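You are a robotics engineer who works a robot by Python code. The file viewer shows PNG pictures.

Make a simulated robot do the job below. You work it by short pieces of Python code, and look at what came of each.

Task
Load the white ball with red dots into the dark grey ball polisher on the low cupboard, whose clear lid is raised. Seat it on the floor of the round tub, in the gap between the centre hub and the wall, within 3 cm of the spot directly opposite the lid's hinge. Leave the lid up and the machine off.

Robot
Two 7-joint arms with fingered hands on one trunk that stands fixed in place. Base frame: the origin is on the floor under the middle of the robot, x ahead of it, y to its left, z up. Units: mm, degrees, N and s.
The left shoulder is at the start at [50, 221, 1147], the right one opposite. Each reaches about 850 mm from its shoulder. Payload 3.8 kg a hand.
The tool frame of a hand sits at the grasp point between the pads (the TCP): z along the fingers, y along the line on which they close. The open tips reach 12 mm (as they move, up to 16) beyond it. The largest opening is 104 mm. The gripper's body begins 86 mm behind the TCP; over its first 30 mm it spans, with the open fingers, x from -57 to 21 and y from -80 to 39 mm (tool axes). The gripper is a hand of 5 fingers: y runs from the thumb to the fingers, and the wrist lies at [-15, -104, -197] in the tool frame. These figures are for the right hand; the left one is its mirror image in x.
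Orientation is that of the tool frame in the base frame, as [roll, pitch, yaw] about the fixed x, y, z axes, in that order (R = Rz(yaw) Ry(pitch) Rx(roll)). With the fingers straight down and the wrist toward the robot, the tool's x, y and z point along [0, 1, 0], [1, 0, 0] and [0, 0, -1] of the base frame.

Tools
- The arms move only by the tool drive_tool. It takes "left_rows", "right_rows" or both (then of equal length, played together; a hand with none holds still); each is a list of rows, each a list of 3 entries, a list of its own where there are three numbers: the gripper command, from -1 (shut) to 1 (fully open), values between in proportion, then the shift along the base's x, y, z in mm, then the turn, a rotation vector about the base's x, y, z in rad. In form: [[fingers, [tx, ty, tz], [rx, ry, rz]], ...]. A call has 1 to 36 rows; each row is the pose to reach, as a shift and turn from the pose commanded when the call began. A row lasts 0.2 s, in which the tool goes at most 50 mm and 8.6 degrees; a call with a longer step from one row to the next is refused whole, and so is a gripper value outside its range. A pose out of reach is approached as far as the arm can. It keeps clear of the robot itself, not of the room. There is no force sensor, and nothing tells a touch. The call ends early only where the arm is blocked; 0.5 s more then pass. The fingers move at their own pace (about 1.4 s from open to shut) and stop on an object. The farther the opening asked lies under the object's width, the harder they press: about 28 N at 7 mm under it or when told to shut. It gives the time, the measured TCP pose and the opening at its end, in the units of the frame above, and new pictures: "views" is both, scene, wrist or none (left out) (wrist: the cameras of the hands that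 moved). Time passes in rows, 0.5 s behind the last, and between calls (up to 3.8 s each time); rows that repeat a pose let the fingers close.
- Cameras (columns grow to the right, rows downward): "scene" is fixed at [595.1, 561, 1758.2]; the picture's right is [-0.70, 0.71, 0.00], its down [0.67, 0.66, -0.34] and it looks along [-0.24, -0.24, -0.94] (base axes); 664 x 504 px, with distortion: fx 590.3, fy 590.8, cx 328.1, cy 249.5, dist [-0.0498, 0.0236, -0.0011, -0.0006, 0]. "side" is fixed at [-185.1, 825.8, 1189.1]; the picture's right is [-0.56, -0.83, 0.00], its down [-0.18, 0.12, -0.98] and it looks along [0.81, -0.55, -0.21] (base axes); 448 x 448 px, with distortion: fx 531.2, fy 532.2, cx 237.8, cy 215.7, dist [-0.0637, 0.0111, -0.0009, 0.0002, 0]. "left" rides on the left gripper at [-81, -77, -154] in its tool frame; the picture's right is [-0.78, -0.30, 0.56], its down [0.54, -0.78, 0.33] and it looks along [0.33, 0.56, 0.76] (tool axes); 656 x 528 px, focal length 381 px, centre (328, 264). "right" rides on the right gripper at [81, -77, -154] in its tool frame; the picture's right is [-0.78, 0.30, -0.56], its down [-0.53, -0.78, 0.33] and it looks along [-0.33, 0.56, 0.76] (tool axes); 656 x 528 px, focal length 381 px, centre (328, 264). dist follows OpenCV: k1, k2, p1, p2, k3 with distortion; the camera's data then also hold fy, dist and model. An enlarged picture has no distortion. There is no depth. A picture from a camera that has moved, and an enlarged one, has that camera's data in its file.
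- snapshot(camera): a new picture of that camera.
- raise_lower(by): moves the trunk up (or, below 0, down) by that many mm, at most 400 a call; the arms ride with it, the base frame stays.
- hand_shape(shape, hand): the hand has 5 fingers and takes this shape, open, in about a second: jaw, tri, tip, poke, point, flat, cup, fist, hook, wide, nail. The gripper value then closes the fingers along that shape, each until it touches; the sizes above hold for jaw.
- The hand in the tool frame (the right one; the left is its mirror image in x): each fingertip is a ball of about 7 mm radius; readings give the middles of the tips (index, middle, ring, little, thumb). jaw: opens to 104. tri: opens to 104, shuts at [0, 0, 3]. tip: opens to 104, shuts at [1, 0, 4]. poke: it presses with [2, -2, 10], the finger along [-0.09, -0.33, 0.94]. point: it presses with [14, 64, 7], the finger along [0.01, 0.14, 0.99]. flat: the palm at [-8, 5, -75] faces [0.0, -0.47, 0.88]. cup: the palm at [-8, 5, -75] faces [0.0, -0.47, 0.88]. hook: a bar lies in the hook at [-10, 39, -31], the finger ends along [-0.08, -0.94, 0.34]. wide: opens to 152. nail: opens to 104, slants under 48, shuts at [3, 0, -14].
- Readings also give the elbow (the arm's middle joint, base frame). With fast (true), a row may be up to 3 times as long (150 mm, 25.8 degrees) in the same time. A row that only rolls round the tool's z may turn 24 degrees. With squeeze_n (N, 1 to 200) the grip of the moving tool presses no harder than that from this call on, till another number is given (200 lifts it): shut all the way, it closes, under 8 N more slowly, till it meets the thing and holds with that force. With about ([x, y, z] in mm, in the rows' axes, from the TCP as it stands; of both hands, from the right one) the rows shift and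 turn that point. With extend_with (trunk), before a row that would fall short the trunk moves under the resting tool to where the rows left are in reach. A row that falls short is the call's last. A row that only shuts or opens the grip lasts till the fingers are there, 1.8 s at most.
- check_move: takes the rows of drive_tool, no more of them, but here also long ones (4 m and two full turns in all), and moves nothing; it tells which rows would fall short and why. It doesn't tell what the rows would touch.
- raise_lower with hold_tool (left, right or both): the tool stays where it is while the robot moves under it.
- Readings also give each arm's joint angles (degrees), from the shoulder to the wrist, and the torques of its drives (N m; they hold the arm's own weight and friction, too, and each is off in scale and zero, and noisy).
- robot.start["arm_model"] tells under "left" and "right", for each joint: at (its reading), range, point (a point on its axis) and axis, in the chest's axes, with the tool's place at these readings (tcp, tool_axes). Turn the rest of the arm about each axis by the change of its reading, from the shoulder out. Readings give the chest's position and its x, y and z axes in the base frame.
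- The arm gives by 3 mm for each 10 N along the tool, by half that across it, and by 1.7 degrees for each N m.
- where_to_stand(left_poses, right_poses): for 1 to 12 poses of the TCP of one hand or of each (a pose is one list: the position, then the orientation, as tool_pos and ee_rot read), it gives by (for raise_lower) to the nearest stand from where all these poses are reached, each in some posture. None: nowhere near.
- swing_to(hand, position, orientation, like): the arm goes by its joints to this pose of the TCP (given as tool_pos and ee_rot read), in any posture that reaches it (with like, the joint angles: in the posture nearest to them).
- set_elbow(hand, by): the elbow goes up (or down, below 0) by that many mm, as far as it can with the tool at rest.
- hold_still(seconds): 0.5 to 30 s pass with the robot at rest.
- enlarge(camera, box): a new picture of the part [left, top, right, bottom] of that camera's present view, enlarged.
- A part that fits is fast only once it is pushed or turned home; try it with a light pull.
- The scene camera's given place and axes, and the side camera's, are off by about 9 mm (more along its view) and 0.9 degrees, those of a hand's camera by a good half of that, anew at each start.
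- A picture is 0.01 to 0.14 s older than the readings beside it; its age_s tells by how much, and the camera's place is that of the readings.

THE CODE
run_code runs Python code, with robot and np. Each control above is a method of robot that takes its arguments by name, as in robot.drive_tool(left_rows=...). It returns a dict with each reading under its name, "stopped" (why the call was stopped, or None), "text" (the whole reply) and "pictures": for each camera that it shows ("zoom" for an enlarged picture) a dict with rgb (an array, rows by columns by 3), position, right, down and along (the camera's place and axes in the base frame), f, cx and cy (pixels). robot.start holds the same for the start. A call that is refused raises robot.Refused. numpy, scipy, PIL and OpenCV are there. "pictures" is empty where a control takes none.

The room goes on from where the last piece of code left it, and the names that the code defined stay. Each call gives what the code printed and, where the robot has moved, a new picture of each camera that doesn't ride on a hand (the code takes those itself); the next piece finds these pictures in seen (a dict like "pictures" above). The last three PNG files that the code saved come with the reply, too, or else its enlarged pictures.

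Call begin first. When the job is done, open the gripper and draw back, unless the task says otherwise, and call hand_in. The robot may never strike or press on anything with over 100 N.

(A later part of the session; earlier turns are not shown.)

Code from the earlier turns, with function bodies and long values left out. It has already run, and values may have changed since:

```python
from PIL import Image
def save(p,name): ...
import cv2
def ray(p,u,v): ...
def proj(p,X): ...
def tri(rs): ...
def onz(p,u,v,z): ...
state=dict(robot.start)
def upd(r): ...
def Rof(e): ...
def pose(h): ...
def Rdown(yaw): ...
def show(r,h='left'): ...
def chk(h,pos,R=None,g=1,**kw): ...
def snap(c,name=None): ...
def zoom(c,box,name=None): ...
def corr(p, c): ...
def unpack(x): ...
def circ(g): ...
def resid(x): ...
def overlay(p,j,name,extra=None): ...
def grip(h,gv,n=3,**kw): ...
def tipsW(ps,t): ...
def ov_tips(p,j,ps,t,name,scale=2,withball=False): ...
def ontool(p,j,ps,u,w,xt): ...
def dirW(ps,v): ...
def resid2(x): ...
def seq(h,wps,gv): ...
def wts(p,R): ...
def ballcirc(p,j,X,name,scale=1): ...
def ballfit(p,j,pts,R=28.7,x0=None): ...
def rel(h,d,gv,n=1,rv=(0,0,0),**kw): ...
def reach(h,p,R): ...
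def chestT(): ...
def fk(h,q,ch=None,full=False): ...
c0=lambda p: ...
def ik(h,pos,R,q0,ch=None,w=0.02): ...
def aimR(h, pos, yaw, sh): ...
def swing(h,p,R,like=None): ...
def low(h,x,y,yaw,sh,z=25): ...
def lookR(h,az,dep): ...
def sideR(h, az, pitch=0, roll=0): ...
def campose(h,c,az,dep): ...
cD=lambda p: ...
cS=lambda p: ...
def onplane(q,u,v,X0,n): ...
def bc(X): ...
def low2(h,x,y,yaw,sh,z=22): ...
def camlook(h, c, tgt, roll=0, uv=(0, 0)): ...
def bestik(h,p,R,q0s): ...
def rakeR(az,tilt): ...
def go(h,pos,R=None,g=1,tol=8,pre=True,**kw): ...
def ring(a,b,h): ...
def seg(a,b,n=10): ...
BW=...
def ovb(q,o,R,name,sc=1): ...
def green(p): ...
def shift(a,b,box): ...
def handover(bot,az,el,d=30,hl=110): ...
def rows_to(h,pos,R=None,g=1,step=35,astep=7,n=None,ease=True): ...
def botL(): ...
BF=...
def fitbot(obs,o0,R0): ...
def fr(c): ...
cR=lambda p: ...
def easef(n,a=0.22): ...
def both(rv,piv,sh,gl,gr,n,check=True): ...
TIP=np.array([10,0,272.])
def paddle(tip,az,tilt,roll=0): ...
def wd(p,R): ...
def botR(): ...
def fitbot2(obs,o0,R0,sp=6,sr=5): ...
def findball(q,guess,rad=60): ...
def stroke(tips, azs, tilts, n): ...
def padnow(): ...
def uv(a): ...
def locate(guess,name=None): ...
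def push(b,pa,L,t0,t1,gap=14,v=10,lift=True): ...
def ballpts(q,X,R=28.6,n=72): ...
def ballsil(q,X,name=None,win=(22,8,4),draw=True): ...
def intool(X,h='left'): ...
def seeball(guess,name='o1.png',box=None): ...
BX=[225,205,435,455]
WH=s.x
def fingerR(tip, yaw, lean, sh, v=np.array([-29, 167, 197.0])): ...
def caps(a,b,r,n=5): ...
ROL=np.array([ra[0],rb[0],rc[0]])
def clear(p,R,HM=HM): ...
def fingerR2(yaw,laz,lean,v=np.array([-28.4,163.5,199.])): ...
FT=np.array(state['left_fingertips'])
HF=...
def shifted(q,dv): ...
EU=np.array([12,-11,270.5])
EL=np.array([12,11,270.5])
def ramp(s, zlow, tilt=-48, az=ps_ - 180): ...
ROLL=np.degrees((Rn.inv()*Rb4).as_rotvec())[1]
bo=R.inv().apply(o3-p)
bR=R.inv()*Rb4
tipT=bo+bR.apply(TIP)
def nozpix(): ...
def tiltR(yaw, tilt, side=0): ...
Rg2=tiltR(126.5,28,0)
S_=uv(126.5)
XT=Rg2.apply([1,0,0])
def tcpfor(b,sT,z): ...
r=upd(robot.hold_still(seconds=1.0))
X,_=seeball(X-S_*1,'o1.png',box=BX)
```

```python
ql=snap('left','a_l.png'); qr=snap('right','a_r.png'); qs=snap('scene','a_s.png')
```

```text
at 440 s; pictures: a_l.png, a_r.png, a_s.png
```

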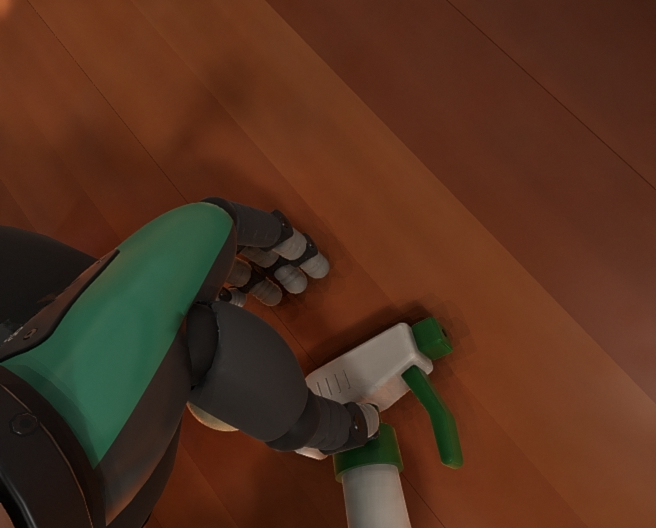

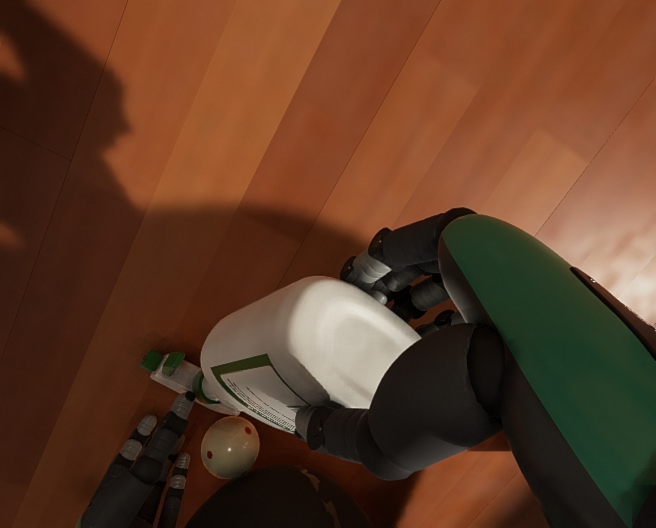

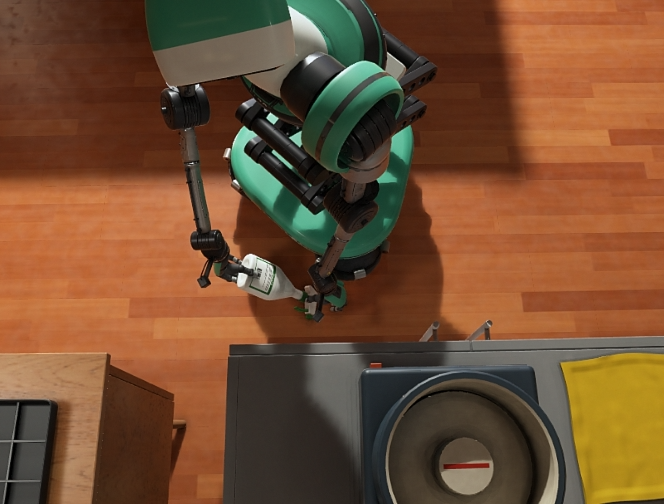

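```python
Z=zoom('right',[170,390,290,505],'z1.png'); q=cR(Z)
print(Z['rgb'].shape)
o,d=ray(cR(qr),230.5,447.5); G=o+d*(28.6-o[2])/d[2]; print('guess',G)
X,n=ballsil(q,G,'o1.png'); print(X,n)
o,d=ray(q,*proj(q,X)[0]); Xf=o+d*(28.6-o[2])/d[2]; print('on floor',Xf)
print(robot.start.keys())
print({k:v for k,v in state.items() if k not in('pictures','text')})
```

```text
(528, 656, 3)
guess [209.27 199.61  28.6 ]
[209.03 199.68  27.11] 67
on floor [210.47 198.95  28.6 ]
dict_keys(['stopped', 'text', 't', 'left_tool_pos', 'left_ee_rot', 'left_finger_gap', 'left_shape', 'left_fingertips', 'left_joint angles', 'left_joint torques', 'left_elbow', 'right_tool_pos', 'right_ee_rot', 'right_finger_gap', 'right_shape', 'right_fingertips', 'right_joint angles', 'right_joint torques', 'right_elbow', 'trunk travel left (down, up)', 'chest position', 'chest axes', 'pictures', 'arm_model'])
{'stopped': None, 't': 440.1, 'left_tool_pos': [277.2, 235.9, 38.2], 'left_ee_rot': [-152.1, 0.0, -143.3], 'left_finger_gap': 72.5, 'left_shape': 'jaw', 'left_fingertips': [[-5.7, 43.0, 3.4], [11.2, 42.7, 3.4], [28.2, 42.8, 0.2], [43.2, 45.2, -12.8], [-0.7, -43.9, 2.9]], 'left_joint angles': [28.9, 2.9, -10.0, 23.6, -7.9, -28.0, 143.9], 'left_joint torques': [2.7, -2.07, 0.19, 1.96, 0.02, 0.04, -0.2], 'left_elbow': [171.5, 231.9, 577.4], 'right_tool_pos': [387.6, 60.2, 171.5], 'right_ee_rot': [-129.6, -1.9, 36.7], 'right_finger_gap': 41.6, 'right_shape': 'jaw', 'right_fingertips': [[6.3, 31.6, 3.7], [-11.0, 32.1, 4.4], [-27.4, 30.7, 0.2], [-43.0, 27.2, -12.1], [-1.1, -35.1, 3.1]], 'right_joint angles': [51.5, 2.8, -71.3, 44.8, 42.8, -47.7, 95.5], 'right_joint torques': [7.59, -7.58, 1.8, 6.81, 1.01, 0.67, 0.13], 'right_elbow': [265.3, -205.5, 601.9], 'trunk travel left (down, up)': [0.0, 456.0], 'chest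 position': [118.2, 0.1, 890.3], 'chest axes': [[0.8589, 0.0, -0.5121], [0.0, 1.0, 0.0], [0.5121, 0.0, 0.8589]], 'arm_model': {'left': {'at': [-4.1, 63.8, 65.6, 116.68, 80.39, -109.09, 2.64], 'range': [[-66.0, 170.0], [-23.0, 147.0], [-147.0, 147.0], [2.0, 144.0], [-164.0, 164.0], [-115.0, 115.0], [-172.0, 172.0]], 'point': [[39.7, 151.9, 0.3], [39.7, 221.0, 0.3], [37.0, 299.6, -38.3], [44.5, 494.9, -105.1], [95.5, 519.3, -11.8], [192.3, 509.6, 188.8], [231.3, 509.6, 150.0]], 'axis': [[0.0, -1.0, -0.0001], [0.9975, 0.0, -0.0712], [0.0315, -0.8973, 0.4402], [0.8819, -0.1823, -0.4347], [-0.4344, 0.0437, -0.8997], [-0.0333, -0.9989, -0.0325], [-0.7085, 0.0007, 0.7057]], 'slides': [False, False, False, False, False, False, False], 'tcp': [323.6, 494.5, 8.3], 'tool_axes': [[0.0008, 1.0, -0.0001], [0.99, -0.0008, 0.1411], [0.1411, -0.0002, -0.99]]}, 'right': {'at': [110.45, 20.68, -73.58, 111.74, -109.28, 104.56, -94.75], 'range': [[-66.0, 170.0], [-23.0, 147.0], [-147.0, 147.0], [2.0, 144.0], [-164.0, 164.0], [-115.0, 115.0], [-172.0, 172.0]], 'point': [[39.7, -152.2, 0.2], [39.7, -221.2, 0.2], [116.5, -252.2, 28.9], [302.2, -297.9, 107.0], [315.9, -196.5, 144.9], [288.8, 18.6, 197.3], [327.7, 18.6, 158.5]], 'axis': [[0.0, -1.0, -0.0001], [0.3496, 0.0001, -0.9369], [0.8765, -0.3532, 0.327], [-0.4289, -0.2646, 0.8637], [-0.1216, 0.9644, 0.235], [-0.7034, 0.0834, -0.7059], [0.7084, 0.0006, -0.7058]], 'slides': [False, False, False, False, False, False, False], 'tcp': [420.0, 33.7, 16.8], 'tool_axes': [[-0.0001, 1.0, 0.0008], [0.99, -0.0001, 0.141], [0.141, 0.0008, -0.99]]}}, "left joints allow a turn about the tool's z of": [10.0, -10.0], 'the right hand was carried 38.0 mm aside': '', 'right hand out of reach, approached as far as the arm can': 'row 10 (row 10: joint 4 at its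 end (1 is at the shoulder); short by 12.0 mm and 0.0 degrees)', "right joints allow a turn about the tool's z of": [20.0, -40.0], 'left hand out of reach, approached as far as the arm can': 'row 2 (row 2: joint 4 at its end (1 is at the shoulder); short by 19.0 mm and 0.0 degrees)', 'the left hand was carried 124.0 mm aside': ''}
at 440 s; pictures: z1.png, o1.png
```

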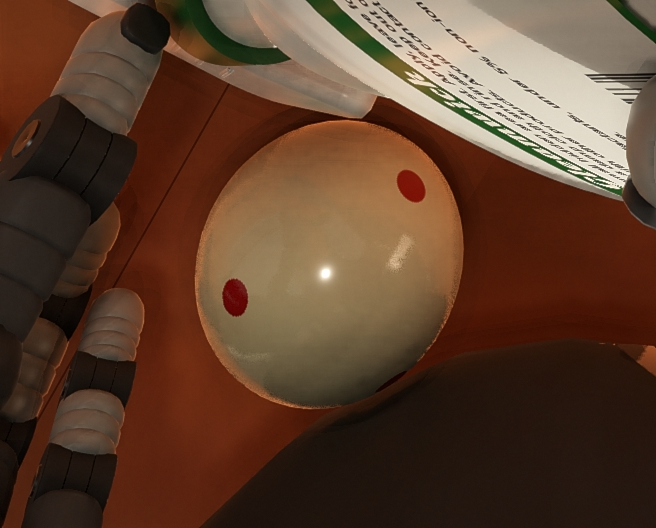

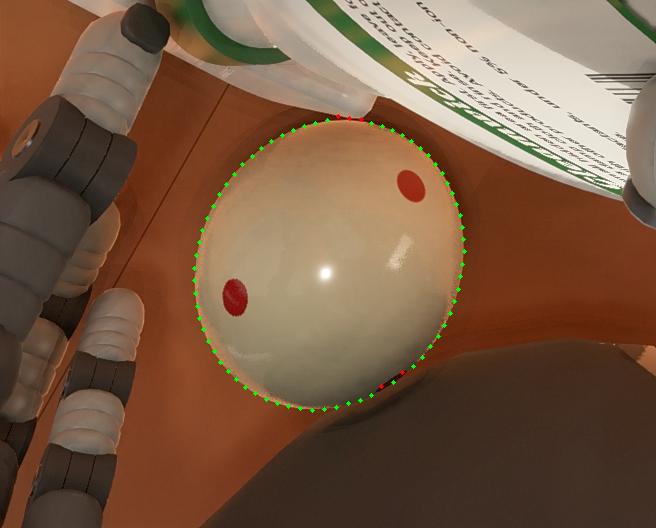

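```python
ball=np.array([210.3,199.,28.6])
p,R=pose('left')
go('left',p+[10,10,130],R,g=0.38,step=20)
t,a,l=padnow(); print(t,a,l)
go('right',*paddle(t+[15,-20,40],a,l),g=-1,step=15)
go('right',*paddle([420,60,90],a,0),g=-1,step=25,astep=6)
print(FT,HF if 'HF' in globals() else None, TIP, EU, EL, bo, bR.as_rotvec(degrees=True))
```

```text
stopped None | pos [288.4, 244.7, 166.6] rot [-152.1, 0.0, -143.5] gap 70.3 
  joints [0.2, 13.1, -10.5, 86.0, 0.0, -60.7, 142.0] elbow [33.2, 283.4, 609.7] 
  torq [-0.96, 2.66, 1.44, 5.22, -0.21, -0.17, -0.01]
[288.61 220.32   6.87] -52.59796789533558 -47.95160931165029
stopped None | pos [418.6, 53.4, 211.4] rot [-130.2, 1.0, 39.9] gap 41.5 
  joints [56.6, 5.6, -72.1, 51.8, 45.9, -57.9, 95.3] elbow [290.3, -221.6, 612.4] 
  torq [11.09, -6.19, 3.78, 6.71, 1.03, 0.33, 0.0]
stopped None | pos [423.7, 59.7, 336.2] rot [-176.6, 2.8, 38.1] gap 42.0 
  joints [62.4, -1.3, -89.1, 76.4, 9.8, -105.4, 132.8] elbow [305.2, -183.5, 624.1] 
  torq [10.26, -7.95, 4.0, 6.93, -1.0, -0.98, 0.13]
[[-11.8  95.5 -25.2]
 [ 11.4 106.4 -18.8]
 [ 32.7  98.3 -24.1]
 [ 55.6  74.9 -34.7]
 [-41.3  56.1 -46.4]] [[  -8.     30.    -76.      9.  ]
 [  -8.63   40.92  -67.53    9.  ]
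 [  -9.27   51.83  -59.07    9.  ]
 [  -9.9    62.75  -50.6     9.  ]
 [ -10.53   73.67  -42.13    9.  ]
 [ -11.17   84.58  -33.67    9.  ]
 [ -11.8    95.5   -25.2     9.  ]
 [  11.     34.    -76.      9.  ]
 [  11.07   46.07  -66.47    9.  ]
 [  11.13   58.13  -56.93    9.  ]
 [  11.2    70.2   -47.4     9.  ]
 [  11.27   82.27  -37.87    9.  ]
 [  11.33   94.33  -28.33    9.  ]
 [  11.4   106.4   -18.8     9.  ]
 [  29.     30.    -78.      9.  ]
 [  29.62   41.38  -69.02    9.  ]
 [  30.23   52.77  -60.03    9.  ]
 [  30.85   64.15  -51.05    9.  ]
 [  31.47   75.53  -42.07    9.  ]
 [  32.08   86.92  -33.08    9.  ]
 [  32.7    98.3   -24.1     9.  ]
 [  46.     22.    -80.      8.5 ]
 [  47.6    30.82  -72.45    8.5 ]
 [  49.2    39.63  -64.9     8.5 ]
 [  50.8    48.45  -57.35    8.5 ]
 [  52.4    57.27  -49.8     8.5 ]
 [  54.     66.08  -42.25    8.5 ]
 [  55.6    74.9   -34.7     8.5 ]
 [  -8.    -42.   -112.     17.  ]
 [ -13.5   -31.5  -104.5    17.  ]
 [ -19.    -21.    -97.     17.  ]
 [ -24.5   -10.5   -89.5    17.  ]
 [ -30.      0.    -82.     17.  ]
 [ -30.      0.    -82.     10.5 ]
 [ -32.83   14.03  -73.1    10.5 ]
 [ -35.65   28.05  -64.2    10.5 ]
 [ -38.47   42.08  -55.3    10.5 ]
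 [ -41.3    56.1   -46.4    10.5 ]
 [   0.     10.    -84.     16.  ]
 [  11.25    8.75  -84.5    16.  ]
 [  22.5     7.5   -85.     16.  ]
 [  33.75    6.25  -85.5    16.  ]
 [  45.      5.    -86.     16.  ]
 [   5.    -45.   -115.     25.  ]
 [  12.5   -45.   -115.     25.  ]
 [  20.    -45.   -115.     25.  ]
 [  27.5   -45.   -115.     25.  ]
 [  35.    -45.   -115.     25.  ]
 [  15.    -70.   -150.     42.  ]
 [  15.    -78.5  -161.75   42.  ]
 [  15.    -87.   -173.5    42.  ]
 [  15.    -95.5  -185.25   42.  ]
 [  15.   -104.   -197.     42.  ]
 [ -81.    -77.   -154.     24.  ]] [ 10.   0. 272.] [ 12.  -11.  270.5] [ 12.   11.  270.5] [-12.9   -3.92 -22.22] [-2.57  2.65  0.75]
at 447 s; pictures: scene, side
```

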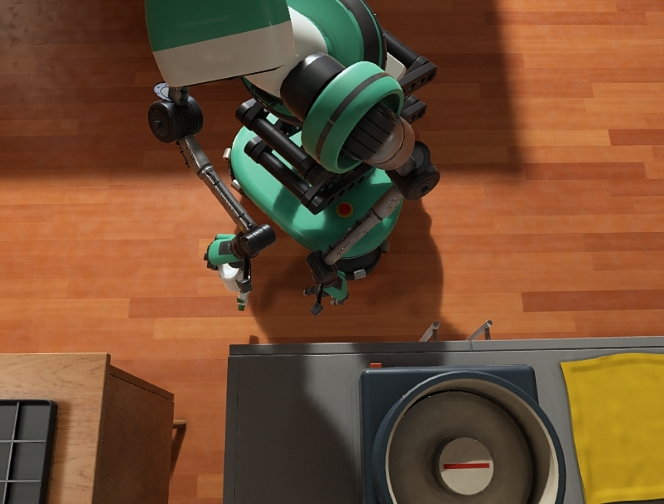

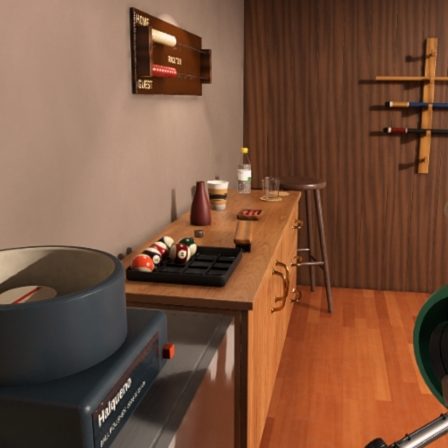

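```python
go('left',[330,290,220],pose('left')[1],g=1,step=25)
SH={}
def sweep(shape,gs=(1,0.7,0.4,0.1,-0.2,-0.5,-1)):
    r=upd(robot.hand_shape(shape=shape,hand='left')); out=[]; ims=[]
    for gv in gs:
        r=upd(robot.drive_tool(left_rows=[[gv,[0,0,0],[0,0,0]]]*4,squeeze_n=200))
        a=snap('left'); b=snap('right')
        out.append((gv,np.array(r['left_fingertips']),a,b,pose('left')))
        print(shape,gv,r['left_finger_gap'],r['left_fingertips'])
    SH[shape]=out; return out
o=sweep('cup')
def mont(ims,name,cols=4,crop=None,scale=1,gamma=0.7):
    A=[np.clip(255*(i/255.)**gamma,0,255).astype(np.uint8) for i in ims]
    if crop: A=[a[crop[1]:crop[3],crop[0]:crop[2]] for a in A]
    if scale!=1: A=[cv2.resize(a,None,fx=scale,fy=scale,interpolation=cv2.INTER_CUBIC) for a in A]
    while len(A)%cols: A.append(A[0]*0)
    Image.fromarray(np.vstack([np.hstack(A[i:i+cols]) for i in range(0,len(A),cols)])).save(name)
mont([x[2]['rgb'] for x in o],'m1.png',crop=[80,80,480,480])
mont([x[3]['rgb'] for x in o],'m2.png',scale=0.6)
```

```text
stopped None | pos [327.9, 291.3, 219.9] rot [-152.1, -0.1, -143.3] gap 103.7 
  joints [0.3, 19.0, -5.5, 96.0, 8.0, -70.2, 137.4] elbow [37.5, 312.8, 613.3] 
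  torq [1.19, 3.89, 2.12, 6.48, -0.28, -0.22, 0.0]
cup 1 59.9 [[-19.0, 99.8, -28.3], [9.2, 110.2, -24.5], [37.0, 99.6, -25.7], [65.6, 76.9, -40.6], [-53.6, 39.9, -34.5]]
cup 0.7 53.2 [[-18.1, 95.1, -23.5], [8.2, 105.0, -18.9], [37.5, 94.2, -20.5], [63.3, 72.8, -34.5], [-53.6, 39.9, -34.5]]
cup 0.4 43.4 [[-17.6, 90.4, -19.1], [8.8, 99.7, -12.5], [36.6, 91.4, -17.6], [62.4, 69.7, -30.6], [-53.6, 39.9, -34.5]]
cup 0.1 37.2 [[-18.1, 85.6, -15.3], [9.2, 95.9, -9.0], [37.1, 88.0, -14.0], [61.2, 67.1, -28.9], [-53.6, 39.6, -34.7]]
cup -0.2 26.2 [[-17.0, 82.0, -10.7], [8.8, 89.9, -5.2], [36.0, 81.9, -10.0], [60.1, 56.6, -19.9], [-53.5, 41.3, -34.8]]
cup -0.5 14.9 [[-15.8, 71.8, -5.7], [9.3, 80.0, 0.6], [35.4, 72.8, -3.4], [58.5, 52.7, -20.7], [-52.3, 40.6, -35.6]]
cup -1 0.0 [[-8.5, 16.5, -3.4], [8.5, 15.5, 3.2], [28.3, 12.3, -3.3], [45.2, 6.1, -20.0], [-53.5, 40.3, -35.2]]
at 461 s; pictures: scene, side, m1.png, m2.png
```

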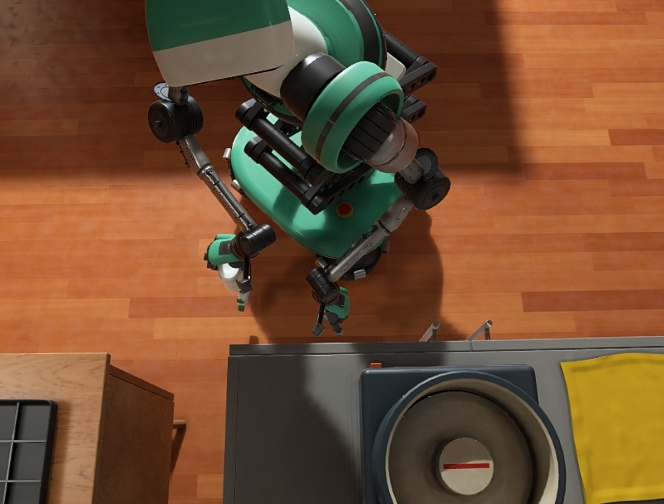

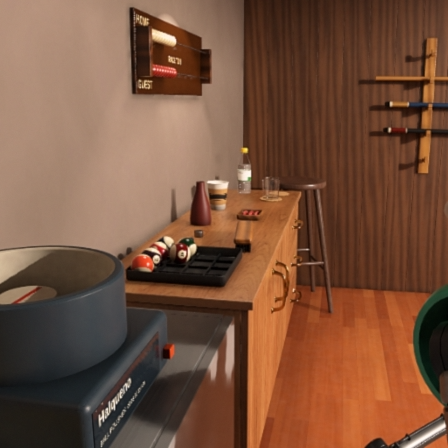

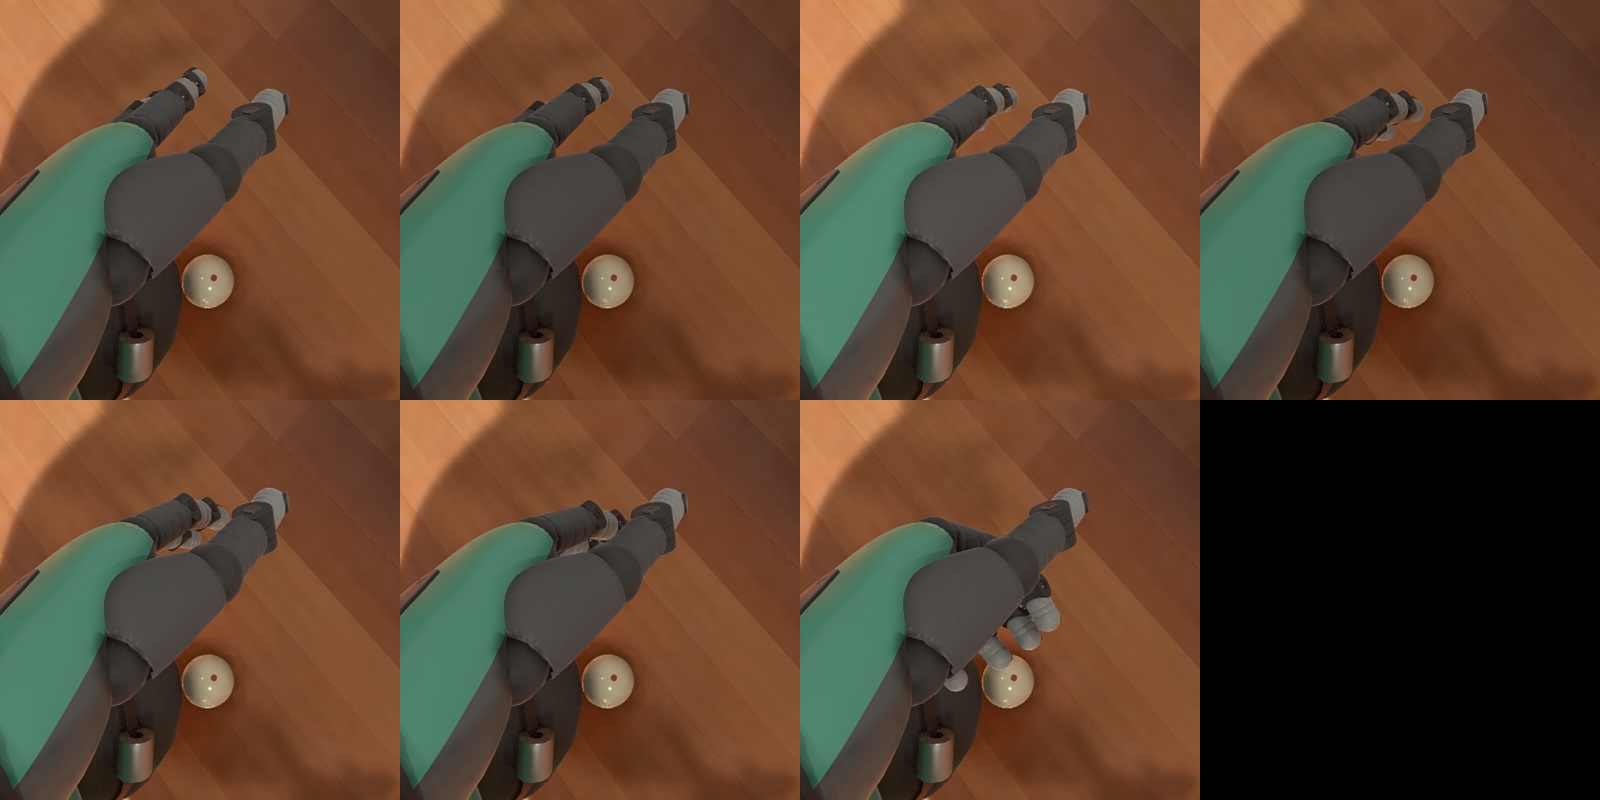

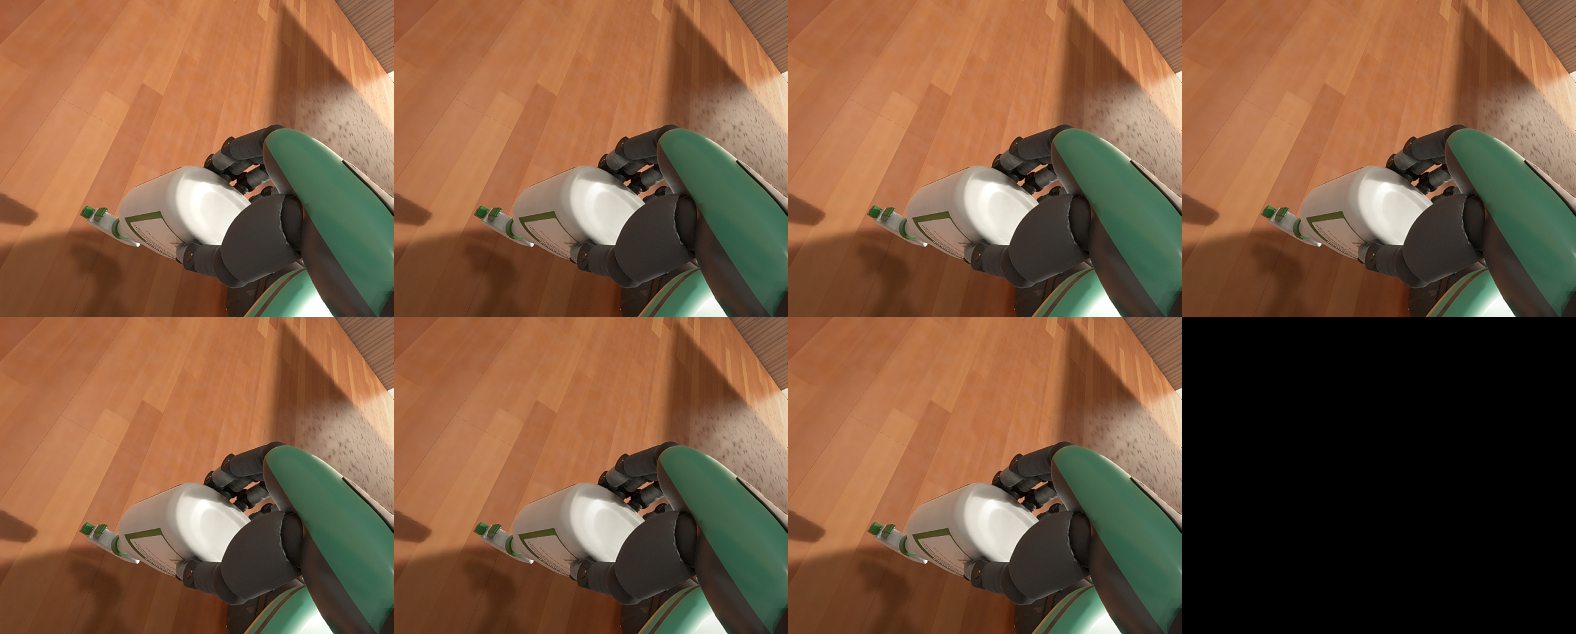

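```python
q=snap('right'); print(q['position'],q['along'],q['right'],q['down'])
def sweep(shape,gs,n=4,key=None):
    r=upd(robot.hand_shape(shape=shape,hand='left')); out=[]
    for gv in gs:
        r=upd(robot.drive_tool(left_rows=[[gv,[0,0,0],[0,0,0]]]*n,squeeze_n=200))
        a=snap('left')
        out.append((gv,np.array(r['left_fingertips']),a,None,pose('left')))
        print(shape,gv,r['left_finger_gap'],r['left_fingertips'])
    SH[key or shape]=out; return out
r=grip('left',-1,8)
o=sweep('cup',(-0.4,-0.55,-0.67,-0.79,-0.9,-1),key='cup2')
o2=sweep('flat',(1,0.5,0,-0.5,-0.75,-1))
o3=sweep('hook',(1,0.5,0,-0.5,-1))
o4=sweep('tri',(1,0.5,0.1))
o5=sweep('wide',(1,0.5,0,-0.25))
mont([x[2]['rgb'] for x in o+o2],'m1.png',crop=[80,80,480,480])
mont([x[2]['rgb'] for x in o3+o4+o5],'m2.png',crop=[80,80,480,480])
```

```text
[450.4 167.8 491.6] [ 0.02 -0.63 -0.78] [-0.39 -0.72  0.57] [-0.92  0.29 -0.26]
grip -1 gap 0.0 [[-7.8, 11.5, -4.8], [9.7, 13.4, 2.1], [26.9, 9.8, -3.9], [44.6, 5.5, -19.1], [-52.3, 41.2, -34.6]] None
cup -0.4 18.9 [[-15.2, 75.8, -6.7], [9.7, 83.8, -0.9], [34.9, 75.0, -5.9], [58.5, 56.6, -20.9], [-52.6, 41.4, -34.5]]
cup -0.55 13.3 [[-14.9, 69.3, -4.5], [8.7, 78.6, 1.5], [34.3, 71.0, -3.7], [58.5, 52.3, -19.6], [-52.6, 40.2, -35.8]]
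cup -0.67 9.9 [[-15.1, 66.9, -2.8], [8.5, 74.4, 3.3], [34.6, 66.9, -2.4], [56.3, 49.5, -17.4], [-54.3, 40.6, -35.8]]
cup -0.79 6.1 [[-14.8, 62.5, -2.2], [9.2, 70.4, 4.9], [34.1, 61.8, -1.3], [56.8, 46.3, -17.1], [-54.3, 40.9, -35.1]]
cup -0.9 3.1 [[-13.9, 59.2, -0.7], [8.6, 65.0, 7.3], [32.5, 59.4, 2.0], [55.5, 42.7, -15.9], [-53.0, 41.1, -35.1]]
cup -1 0.2 [[-7.9, 14.9, -4.2], [10.0, 17.6, 2.9], [27.8, 13.7, -2.4], [45.7, 8.0, -19.4], [-54.3, 40.4, -35.0]]
flat 1 0.0 [[-11.2, 94.0, -20.9], [10.4, 106.7, -19.1], [32.1, 98.6, -23.3], [54.3, 75.4, -36.3], [-41.1, 56.6, -46.4]]
flat 0.5 0.0 [[-11.7, 94.6, -21.7], [10.4, 106.7, -19.1], [32.1, 98.6, -23.3], [54.3, 75.4, -36.3], [-39.8, 55.9, -46.3]]
flat 0 0.0 [[-12.3, 94.2, -21.2], [10.4, 106.7, -19.1], [32.1, 98.6, -23.3], [54.3, 75.4, -36.3], [-39.8, 55.9, -46.3]]
flat -0.5 0.0 [[-11.6, 94.8, -21.7], [10.4, 106.7, -19.1], [32.1, 98.6, -23.3], [54.3, 75.4, -36.3], [-39.8, 55.9, -46.3]]
flat -0.75 0.0 [[-11.8, 94.1, -21.7], [10.4, 106.7, -19.1], [32.1, 98.6, -23.3], [54.3, 75.4, -36.3], [-39.8, 55.9, -46.3]]
flat -1 0.0 [[-12.6, 95.1, -21.8], [10.4, 106.7, -19.1], [32.1, 98.6, -23.3], [54.3, 75.4, -36.3], [-39.8, 55.9, -46.3]]
hook 1 39.8 [[-7.9, 34.0, -17.2], [9.8, 37.3, -11.4], [28.6, 31.1, -15.8], [47.3, 20.3, -30.3], [-49.2, 48.2, -41.8]]
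hook 0.5 30.2 [[-6.7, 19.9, -23.5], [10.2, 22.0, -18.6], [28.2, 17.9, -23.1], [44.7, 10.0, -36.9], [-50.1, 49.0, -40.5]]
hook 0 19.9 [[-7.0, 10.7, -32.9], [9.7, 12.2, -29.2], [27.2, 8.2, -32.3], [45.2, 4.6, -45.4], [-50.1, 49.0, -40.5]]
hook -0.5 10.1 [[-7.6, 6.0, -44.1], [10.4, 5.7, -40.2], [27.1, 3.1, -44.9], [44.3, 0.2, -53.8], [-50.2, 48.0, -41.9]]
hook -1 0.4 [[-7.2, 2.6, -56.9], [9.8, 1.7, -54.8], [27.4, -0.7, -57.9], [44.0, -2.5, -62.3], [-40.3, 52.7, -43.0]]
tri 1 103.3 [[-9.2, 58.0, 2.8], [7.6, 58.7, 3.8], [25.5, -6.5, -54.8], [36.6, -8.5, -60.9], [0.5, -60.0, 2.6]]
tri 0.5 77.7 [[-9.0, 45.6, 4.3], [9.2, 45.7, 3.6], [24.9, -7.2, -56.0], [36.1, -7.6, -62.4], [1.0, -47.4, 2.6]]
tri 0.1 56.8 [[-9.2, 34.8, 3.7], [9.5, 36.0, 3.5], [25.6, -6.9, -54.6], [35.7, -7.9, -61.5], [0.3, -35.6, 2.6]]
wide 1 151.0 [[-5.8, 83.4, -14.1], [10.3, 83.0, -12.5], [27.7, 82.8, -16.3], [45.6, 77.7, -39.2], [-0.7, -82.8, -15.4]]
wide 0.5 114.1 [[-6.2, 63.2, 0.0], [11.3, 63.9, 1.0], [28.8, 64.4, -2.1], [42.6, 59.1, -21.2], [0.7, -64.3, -1.4]]
wide 0 79.1 [[-6.3, 44.5, 4.5], [10.5, 44.9, 4.1], [27.2, 45.7, 0.2], [42.1, 44.1, -13.1], [0.0, -46.3, 2.5]]
wide -0.25 56.5 [[-6.4, 35.1, 3.9], [10.9, 35.8, 3.9], [26.3, 35.2, 0.1], [42.6, 35.0, -10.6], [0.4, -36.3, 2.8]]
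at 522 s; pictures: scene, side, m1.png, m2.png
```

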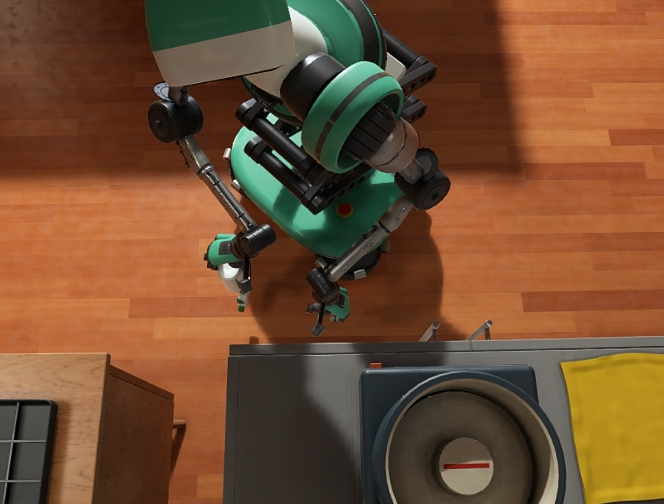

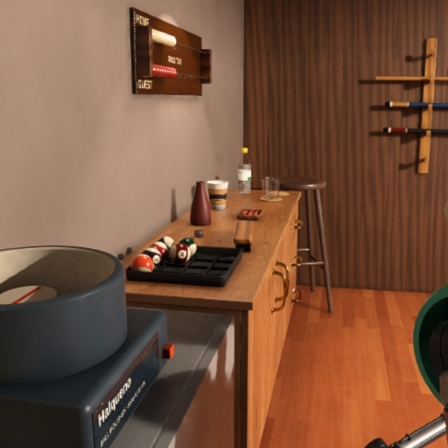

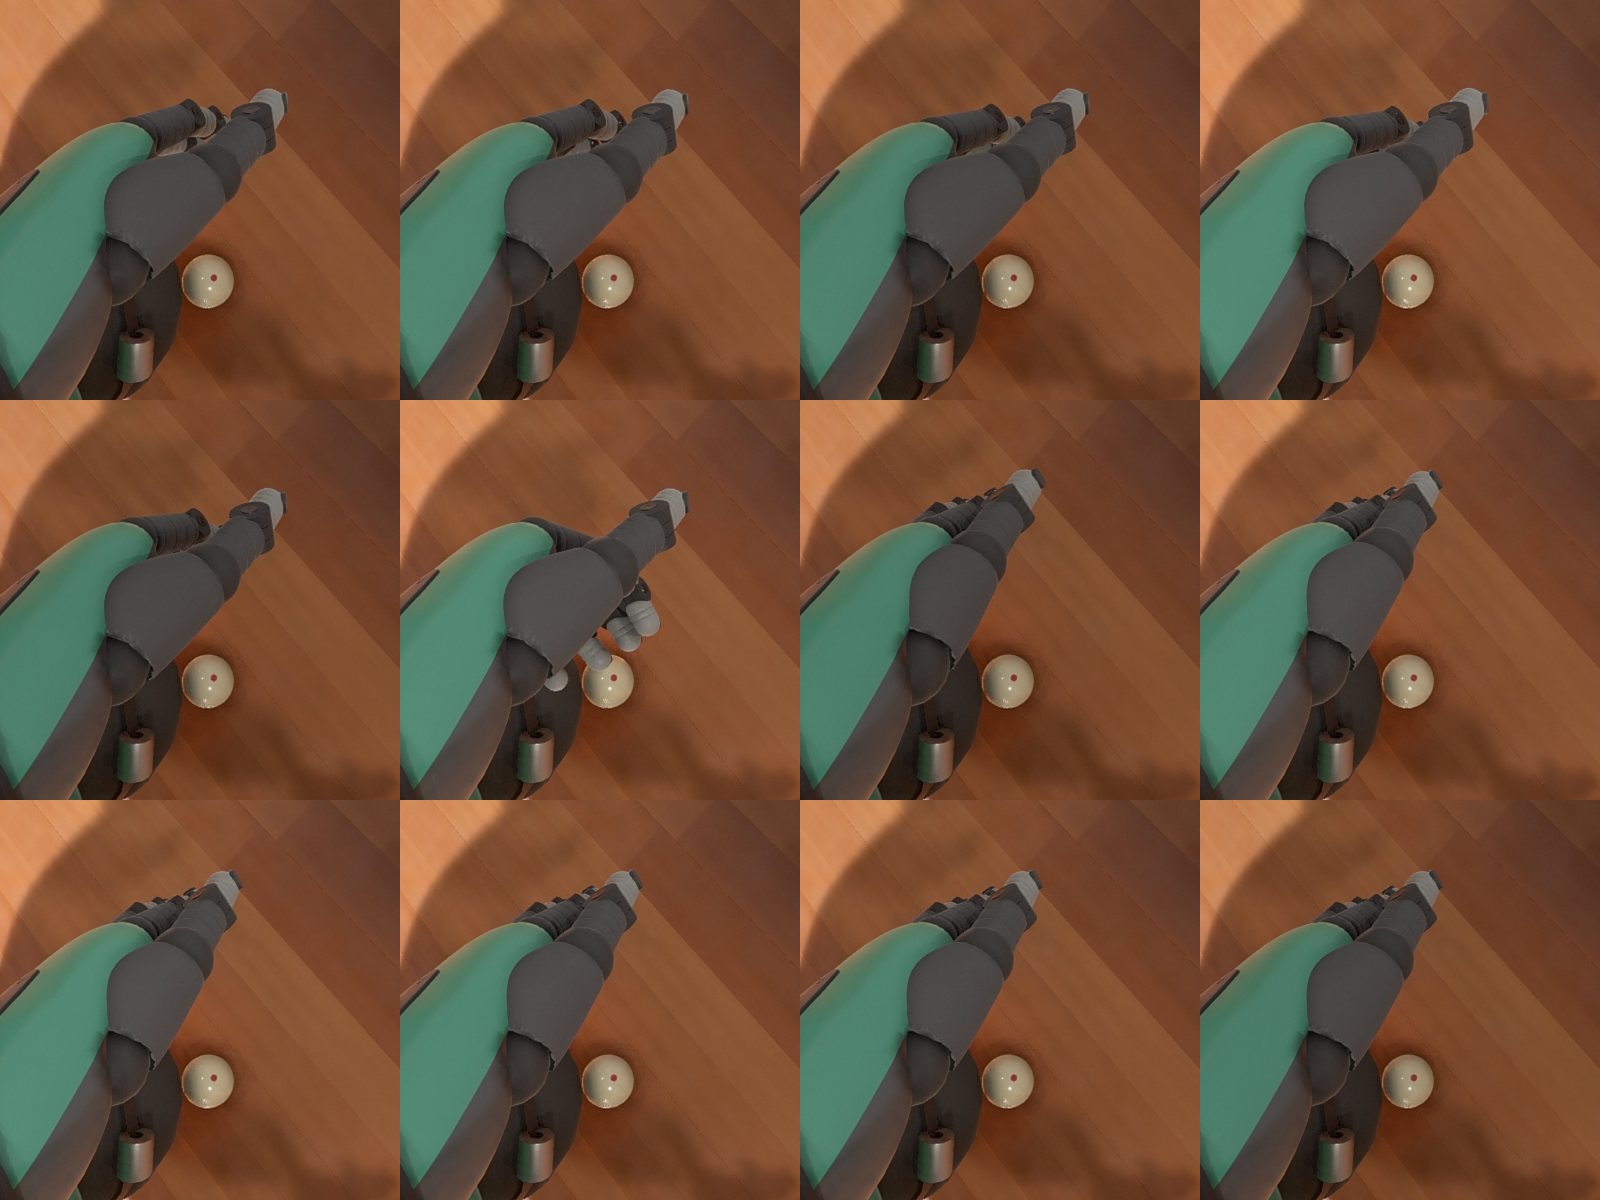

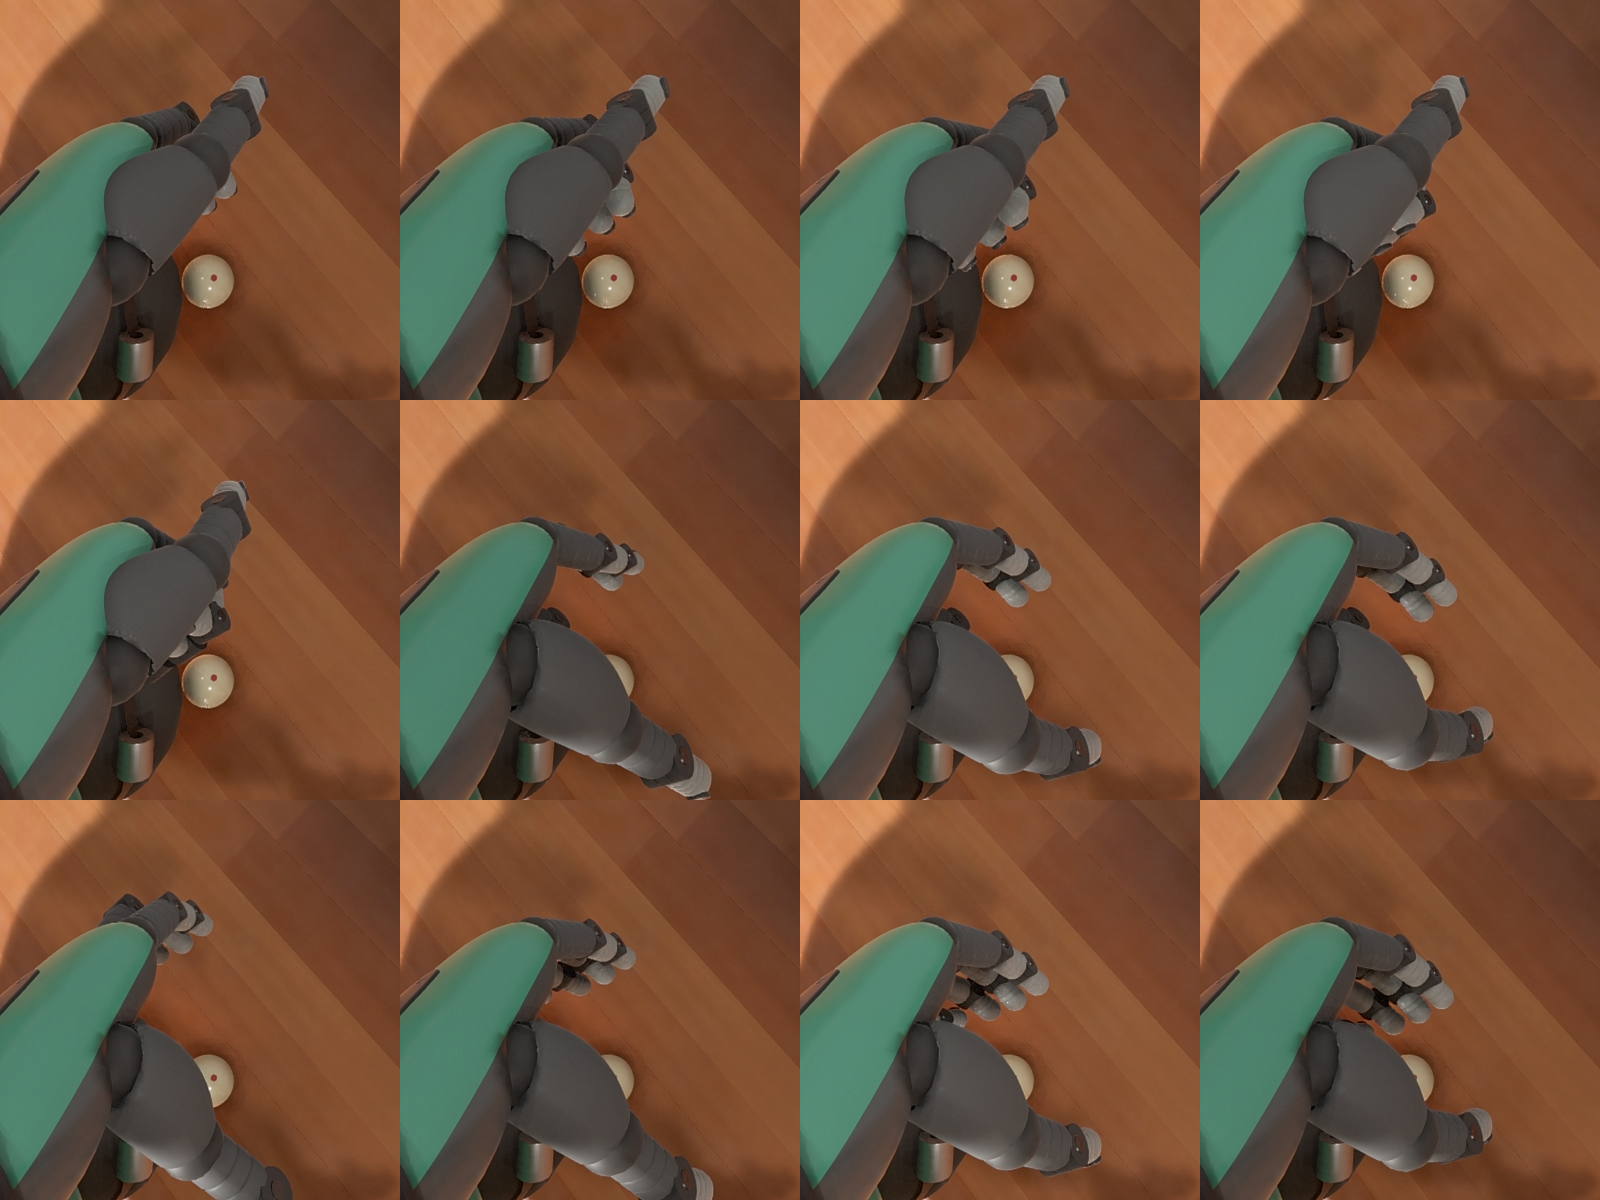

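```python
print(BF); print(tipT, bo+bR.apply(TIP), ROLL, ROL, WH)
Z=zoom('right',[100,300,260,430],'z1.png')
```

```text
{'noz': array([ 60. ,  -0.8, 261.5]), 'sf': array([ 42. ,  -0.8, 274.4]), 'sb': array([-24.3,  -0.8, 270.1]), 'trig': array([ 42. ,  -0.3, 202.2]), '750': array([-2.5, 27. , 15.9]), 'leaf': array([-21.6,  26. ,  23.5]), 'rec': array([0., 0., 4.]), 'lt': array([49.7, 15.4, 99.7]), 'lb': array([46.7, 15.9, 10. ]), 'lt2': array([ 49.7, -15.4,  99.7]), 'lb2': array([ 46.7, -15.9,  10. ]), 'vent': array([ -5. ,  13. , 255.2]), 'vent2': array([ -5. , -13. , 255.2])}
[  9.58   8.45 248.75] [  9.58   8.45 248.75] 2.488295465647837 [[212.81 177.36 154.12]
 [156.69 276.88 152.26]
 [ 47.54 276.33 154.58]] [102.59 183.04 105.03 106.92]
at 522 s; pictures: z1.png
```

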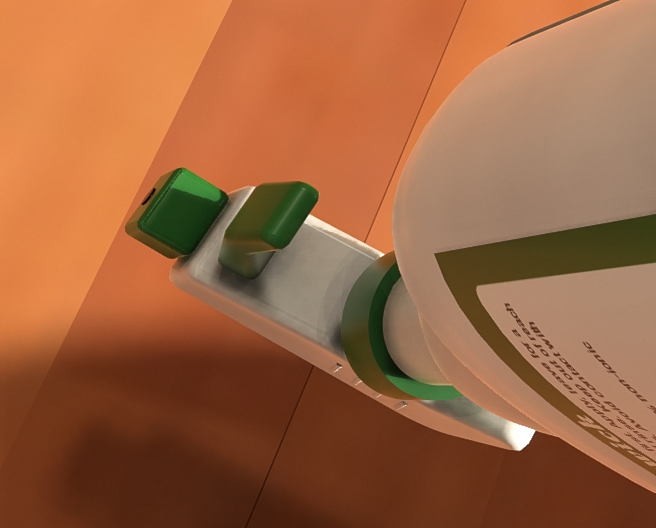

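```python
def ovf(q,name):
    o,Rb=botR(); im=np.clip(255*(q['rgb']/255.)**0.7,0,255).astype(np.uint8)
    for u,w in proj(q,o+Rb.apply(BW)): cv2.circle(im,(int(round(u)),int(round(w))),1,(255,0,255),-1)
    for k,v in BF.items():
        u,w=proj(q,o+Rb.apply(v))[0]
        if abs(u)<2000 and abs(w)<2000: cv2.circle(im,(int(round(u)),int(round(w))),3,(0,255,255),1); cv2.putText(im,k,(int(u)+4,int(w)),0,0.4,(0,255,255))
    Image.fromarray(im).save(name)
ovf(cR(Z),'o1.png'); ZR=Z
q=c0(snap('left')); o,Rb=botR(); print(proj(q,o+Rb.apply([10,0,250])))
ovf(q,'o2.png')
```

```text
[[479.47 606.09]]
at 522 s; pictures: o1.png, o2.png
```

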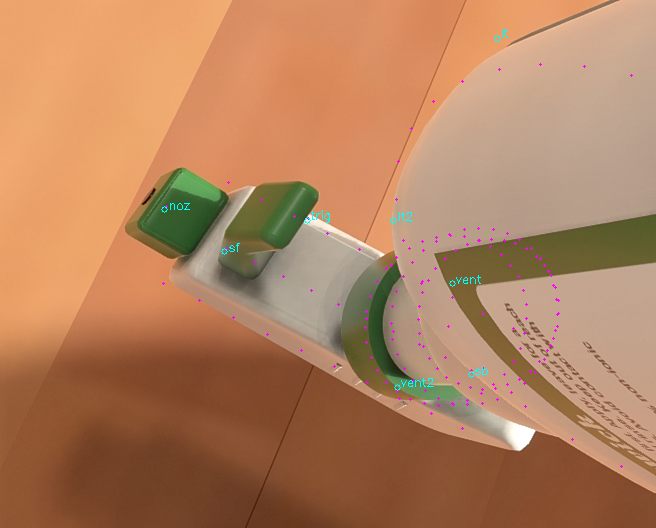

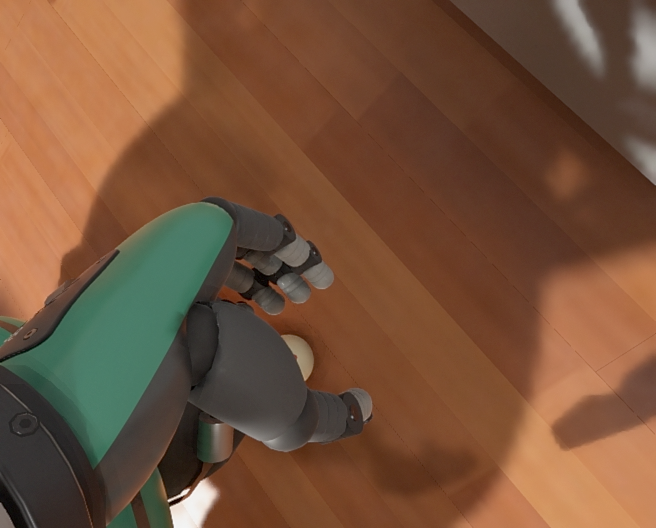

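```python
r=upd(robot.hand_shape(shape='cup',hand='left'))
q0=np.array(state['left_joint angles'])
res=[]
for c in ([330,380,300],[340,360,330],[350,400,300],[320,400,330]):
  for roll in range(-180,180,15):
    for uv_ in ((120,0),(150,60)):
        p,R=camlook('left',np.array(c,float),[215,170,50],roll,uv_)
        q,e1,e2=ik('left',p,R,q0)
        if e1<1 and e2<0.5: res.append((np.abs(q-q0).sum(),c,roll,uv_,p.round(),R.as_euler('xyz',degrees=True).round(),q.round(),np.round(clear(p,R))))
res.sort(key=lambda x:x[0])
for x in res[:8]: print(x)
print(np.unique(BW[:,2].round()))
for z in np.unique(BW[:,2].round()): m=np.abs(BW[:,2]-z)<0.6; print(z,BW[m,0].min().round(),BW[m,0].max().round(),BW[m,1].max().round())
```

```text
(np.float64(67.56242985178125), [340, 360, 330], 135, (150, 60), array([219., 255., 227.]), array([-152.,  -32., -140.]), array([ -0.,  19.,  -1.,  90.,  31., -90., 124.]), array([23., 45.]))
(np.float64(70.13649592302883), [340, 360, 330], 120, (150, 60), array([228., 240., 233.]), array([-163.,  -33., -123.]), array([  3.,  14.,   1.,  89.,  28., -98., 137.]), array([34., 40.]))
(np.float64(74.50942051308333), [340, 360, 330], 120, (120, 0), array([252., 221., 234.]), array([-156.,  -34., -120.]), array([  3.,  12.,   4.,  89.,  33., -93., 137.]), array([48., 37.]))
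(np.float64(77.71062170545895), [340, 360, 330], 135, (120, 0), array([238., 232., 233.]), array([-144.,  -33., -138.]), array([ -1.,  17.,   2.,  90.,  38., -87., 123.]), array([33., 36.]))
(np.float64(82.41059965265643), [340, 360, 330], 150, (150, 60), array([214., 270., 219.]), array([-142.,  -28., -157.]), array([ -3.,  24.,  -2.,  89.,  35., -81., 110.]), array([26., 54.]))
(np.float64(84.06382292204225), [320, 400, 330], 120, (150, 60), array([226., 260., 241.]), array([-163.,  -36., -114.]), array([  2.,  15.,   8.,  88.,  35., -99., 137.]), array([39., 49.]))
(np.float64(84.72996359531548), [320, 400, 330], 135, (150, 60), array([215., 273., 235.]), array([-151.,  -35., -132.]), array([ -2.,  19.,   6.,  89.,  38., -91., 124.]), array([30., 52.]))
(np.float64(89.30059860484526), [330, 380, 300], 135, (150, 60), array([214., 259., 210.]), array([-150.,  -36., -137.]), array([  3.,  18.,   2.,  81.,  36., -89., 120.]), array([ 4., 30.]))
[  4. 110. 200. 202. 208. 226. 262. 268. 269. 270. 271. 272. 273. 274.]
4.0 -52.0 52.0 29.0
110.0 -52.0 52.0 29.0
200.0 -15.0 15.0 15.0
202.0 42.0 42.0 0.0
208.0 -18.0 18.0 18.0
226.0 -18.0 18.0 18.0
262.0 60.0 60.0 0.0
268.0 -28.0 -19.0 13.0
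269.0 -19.0 -11.0 13.0
270.0 -24.0 7.0 13.0
271.0 -17.0 24.0 13.0
272.0 -2.0 41.0 13.0
273.0 13.0 50.0 13.0
274.0 27.0 42.0 0.0
at 522 s; pictures: scene, side
```

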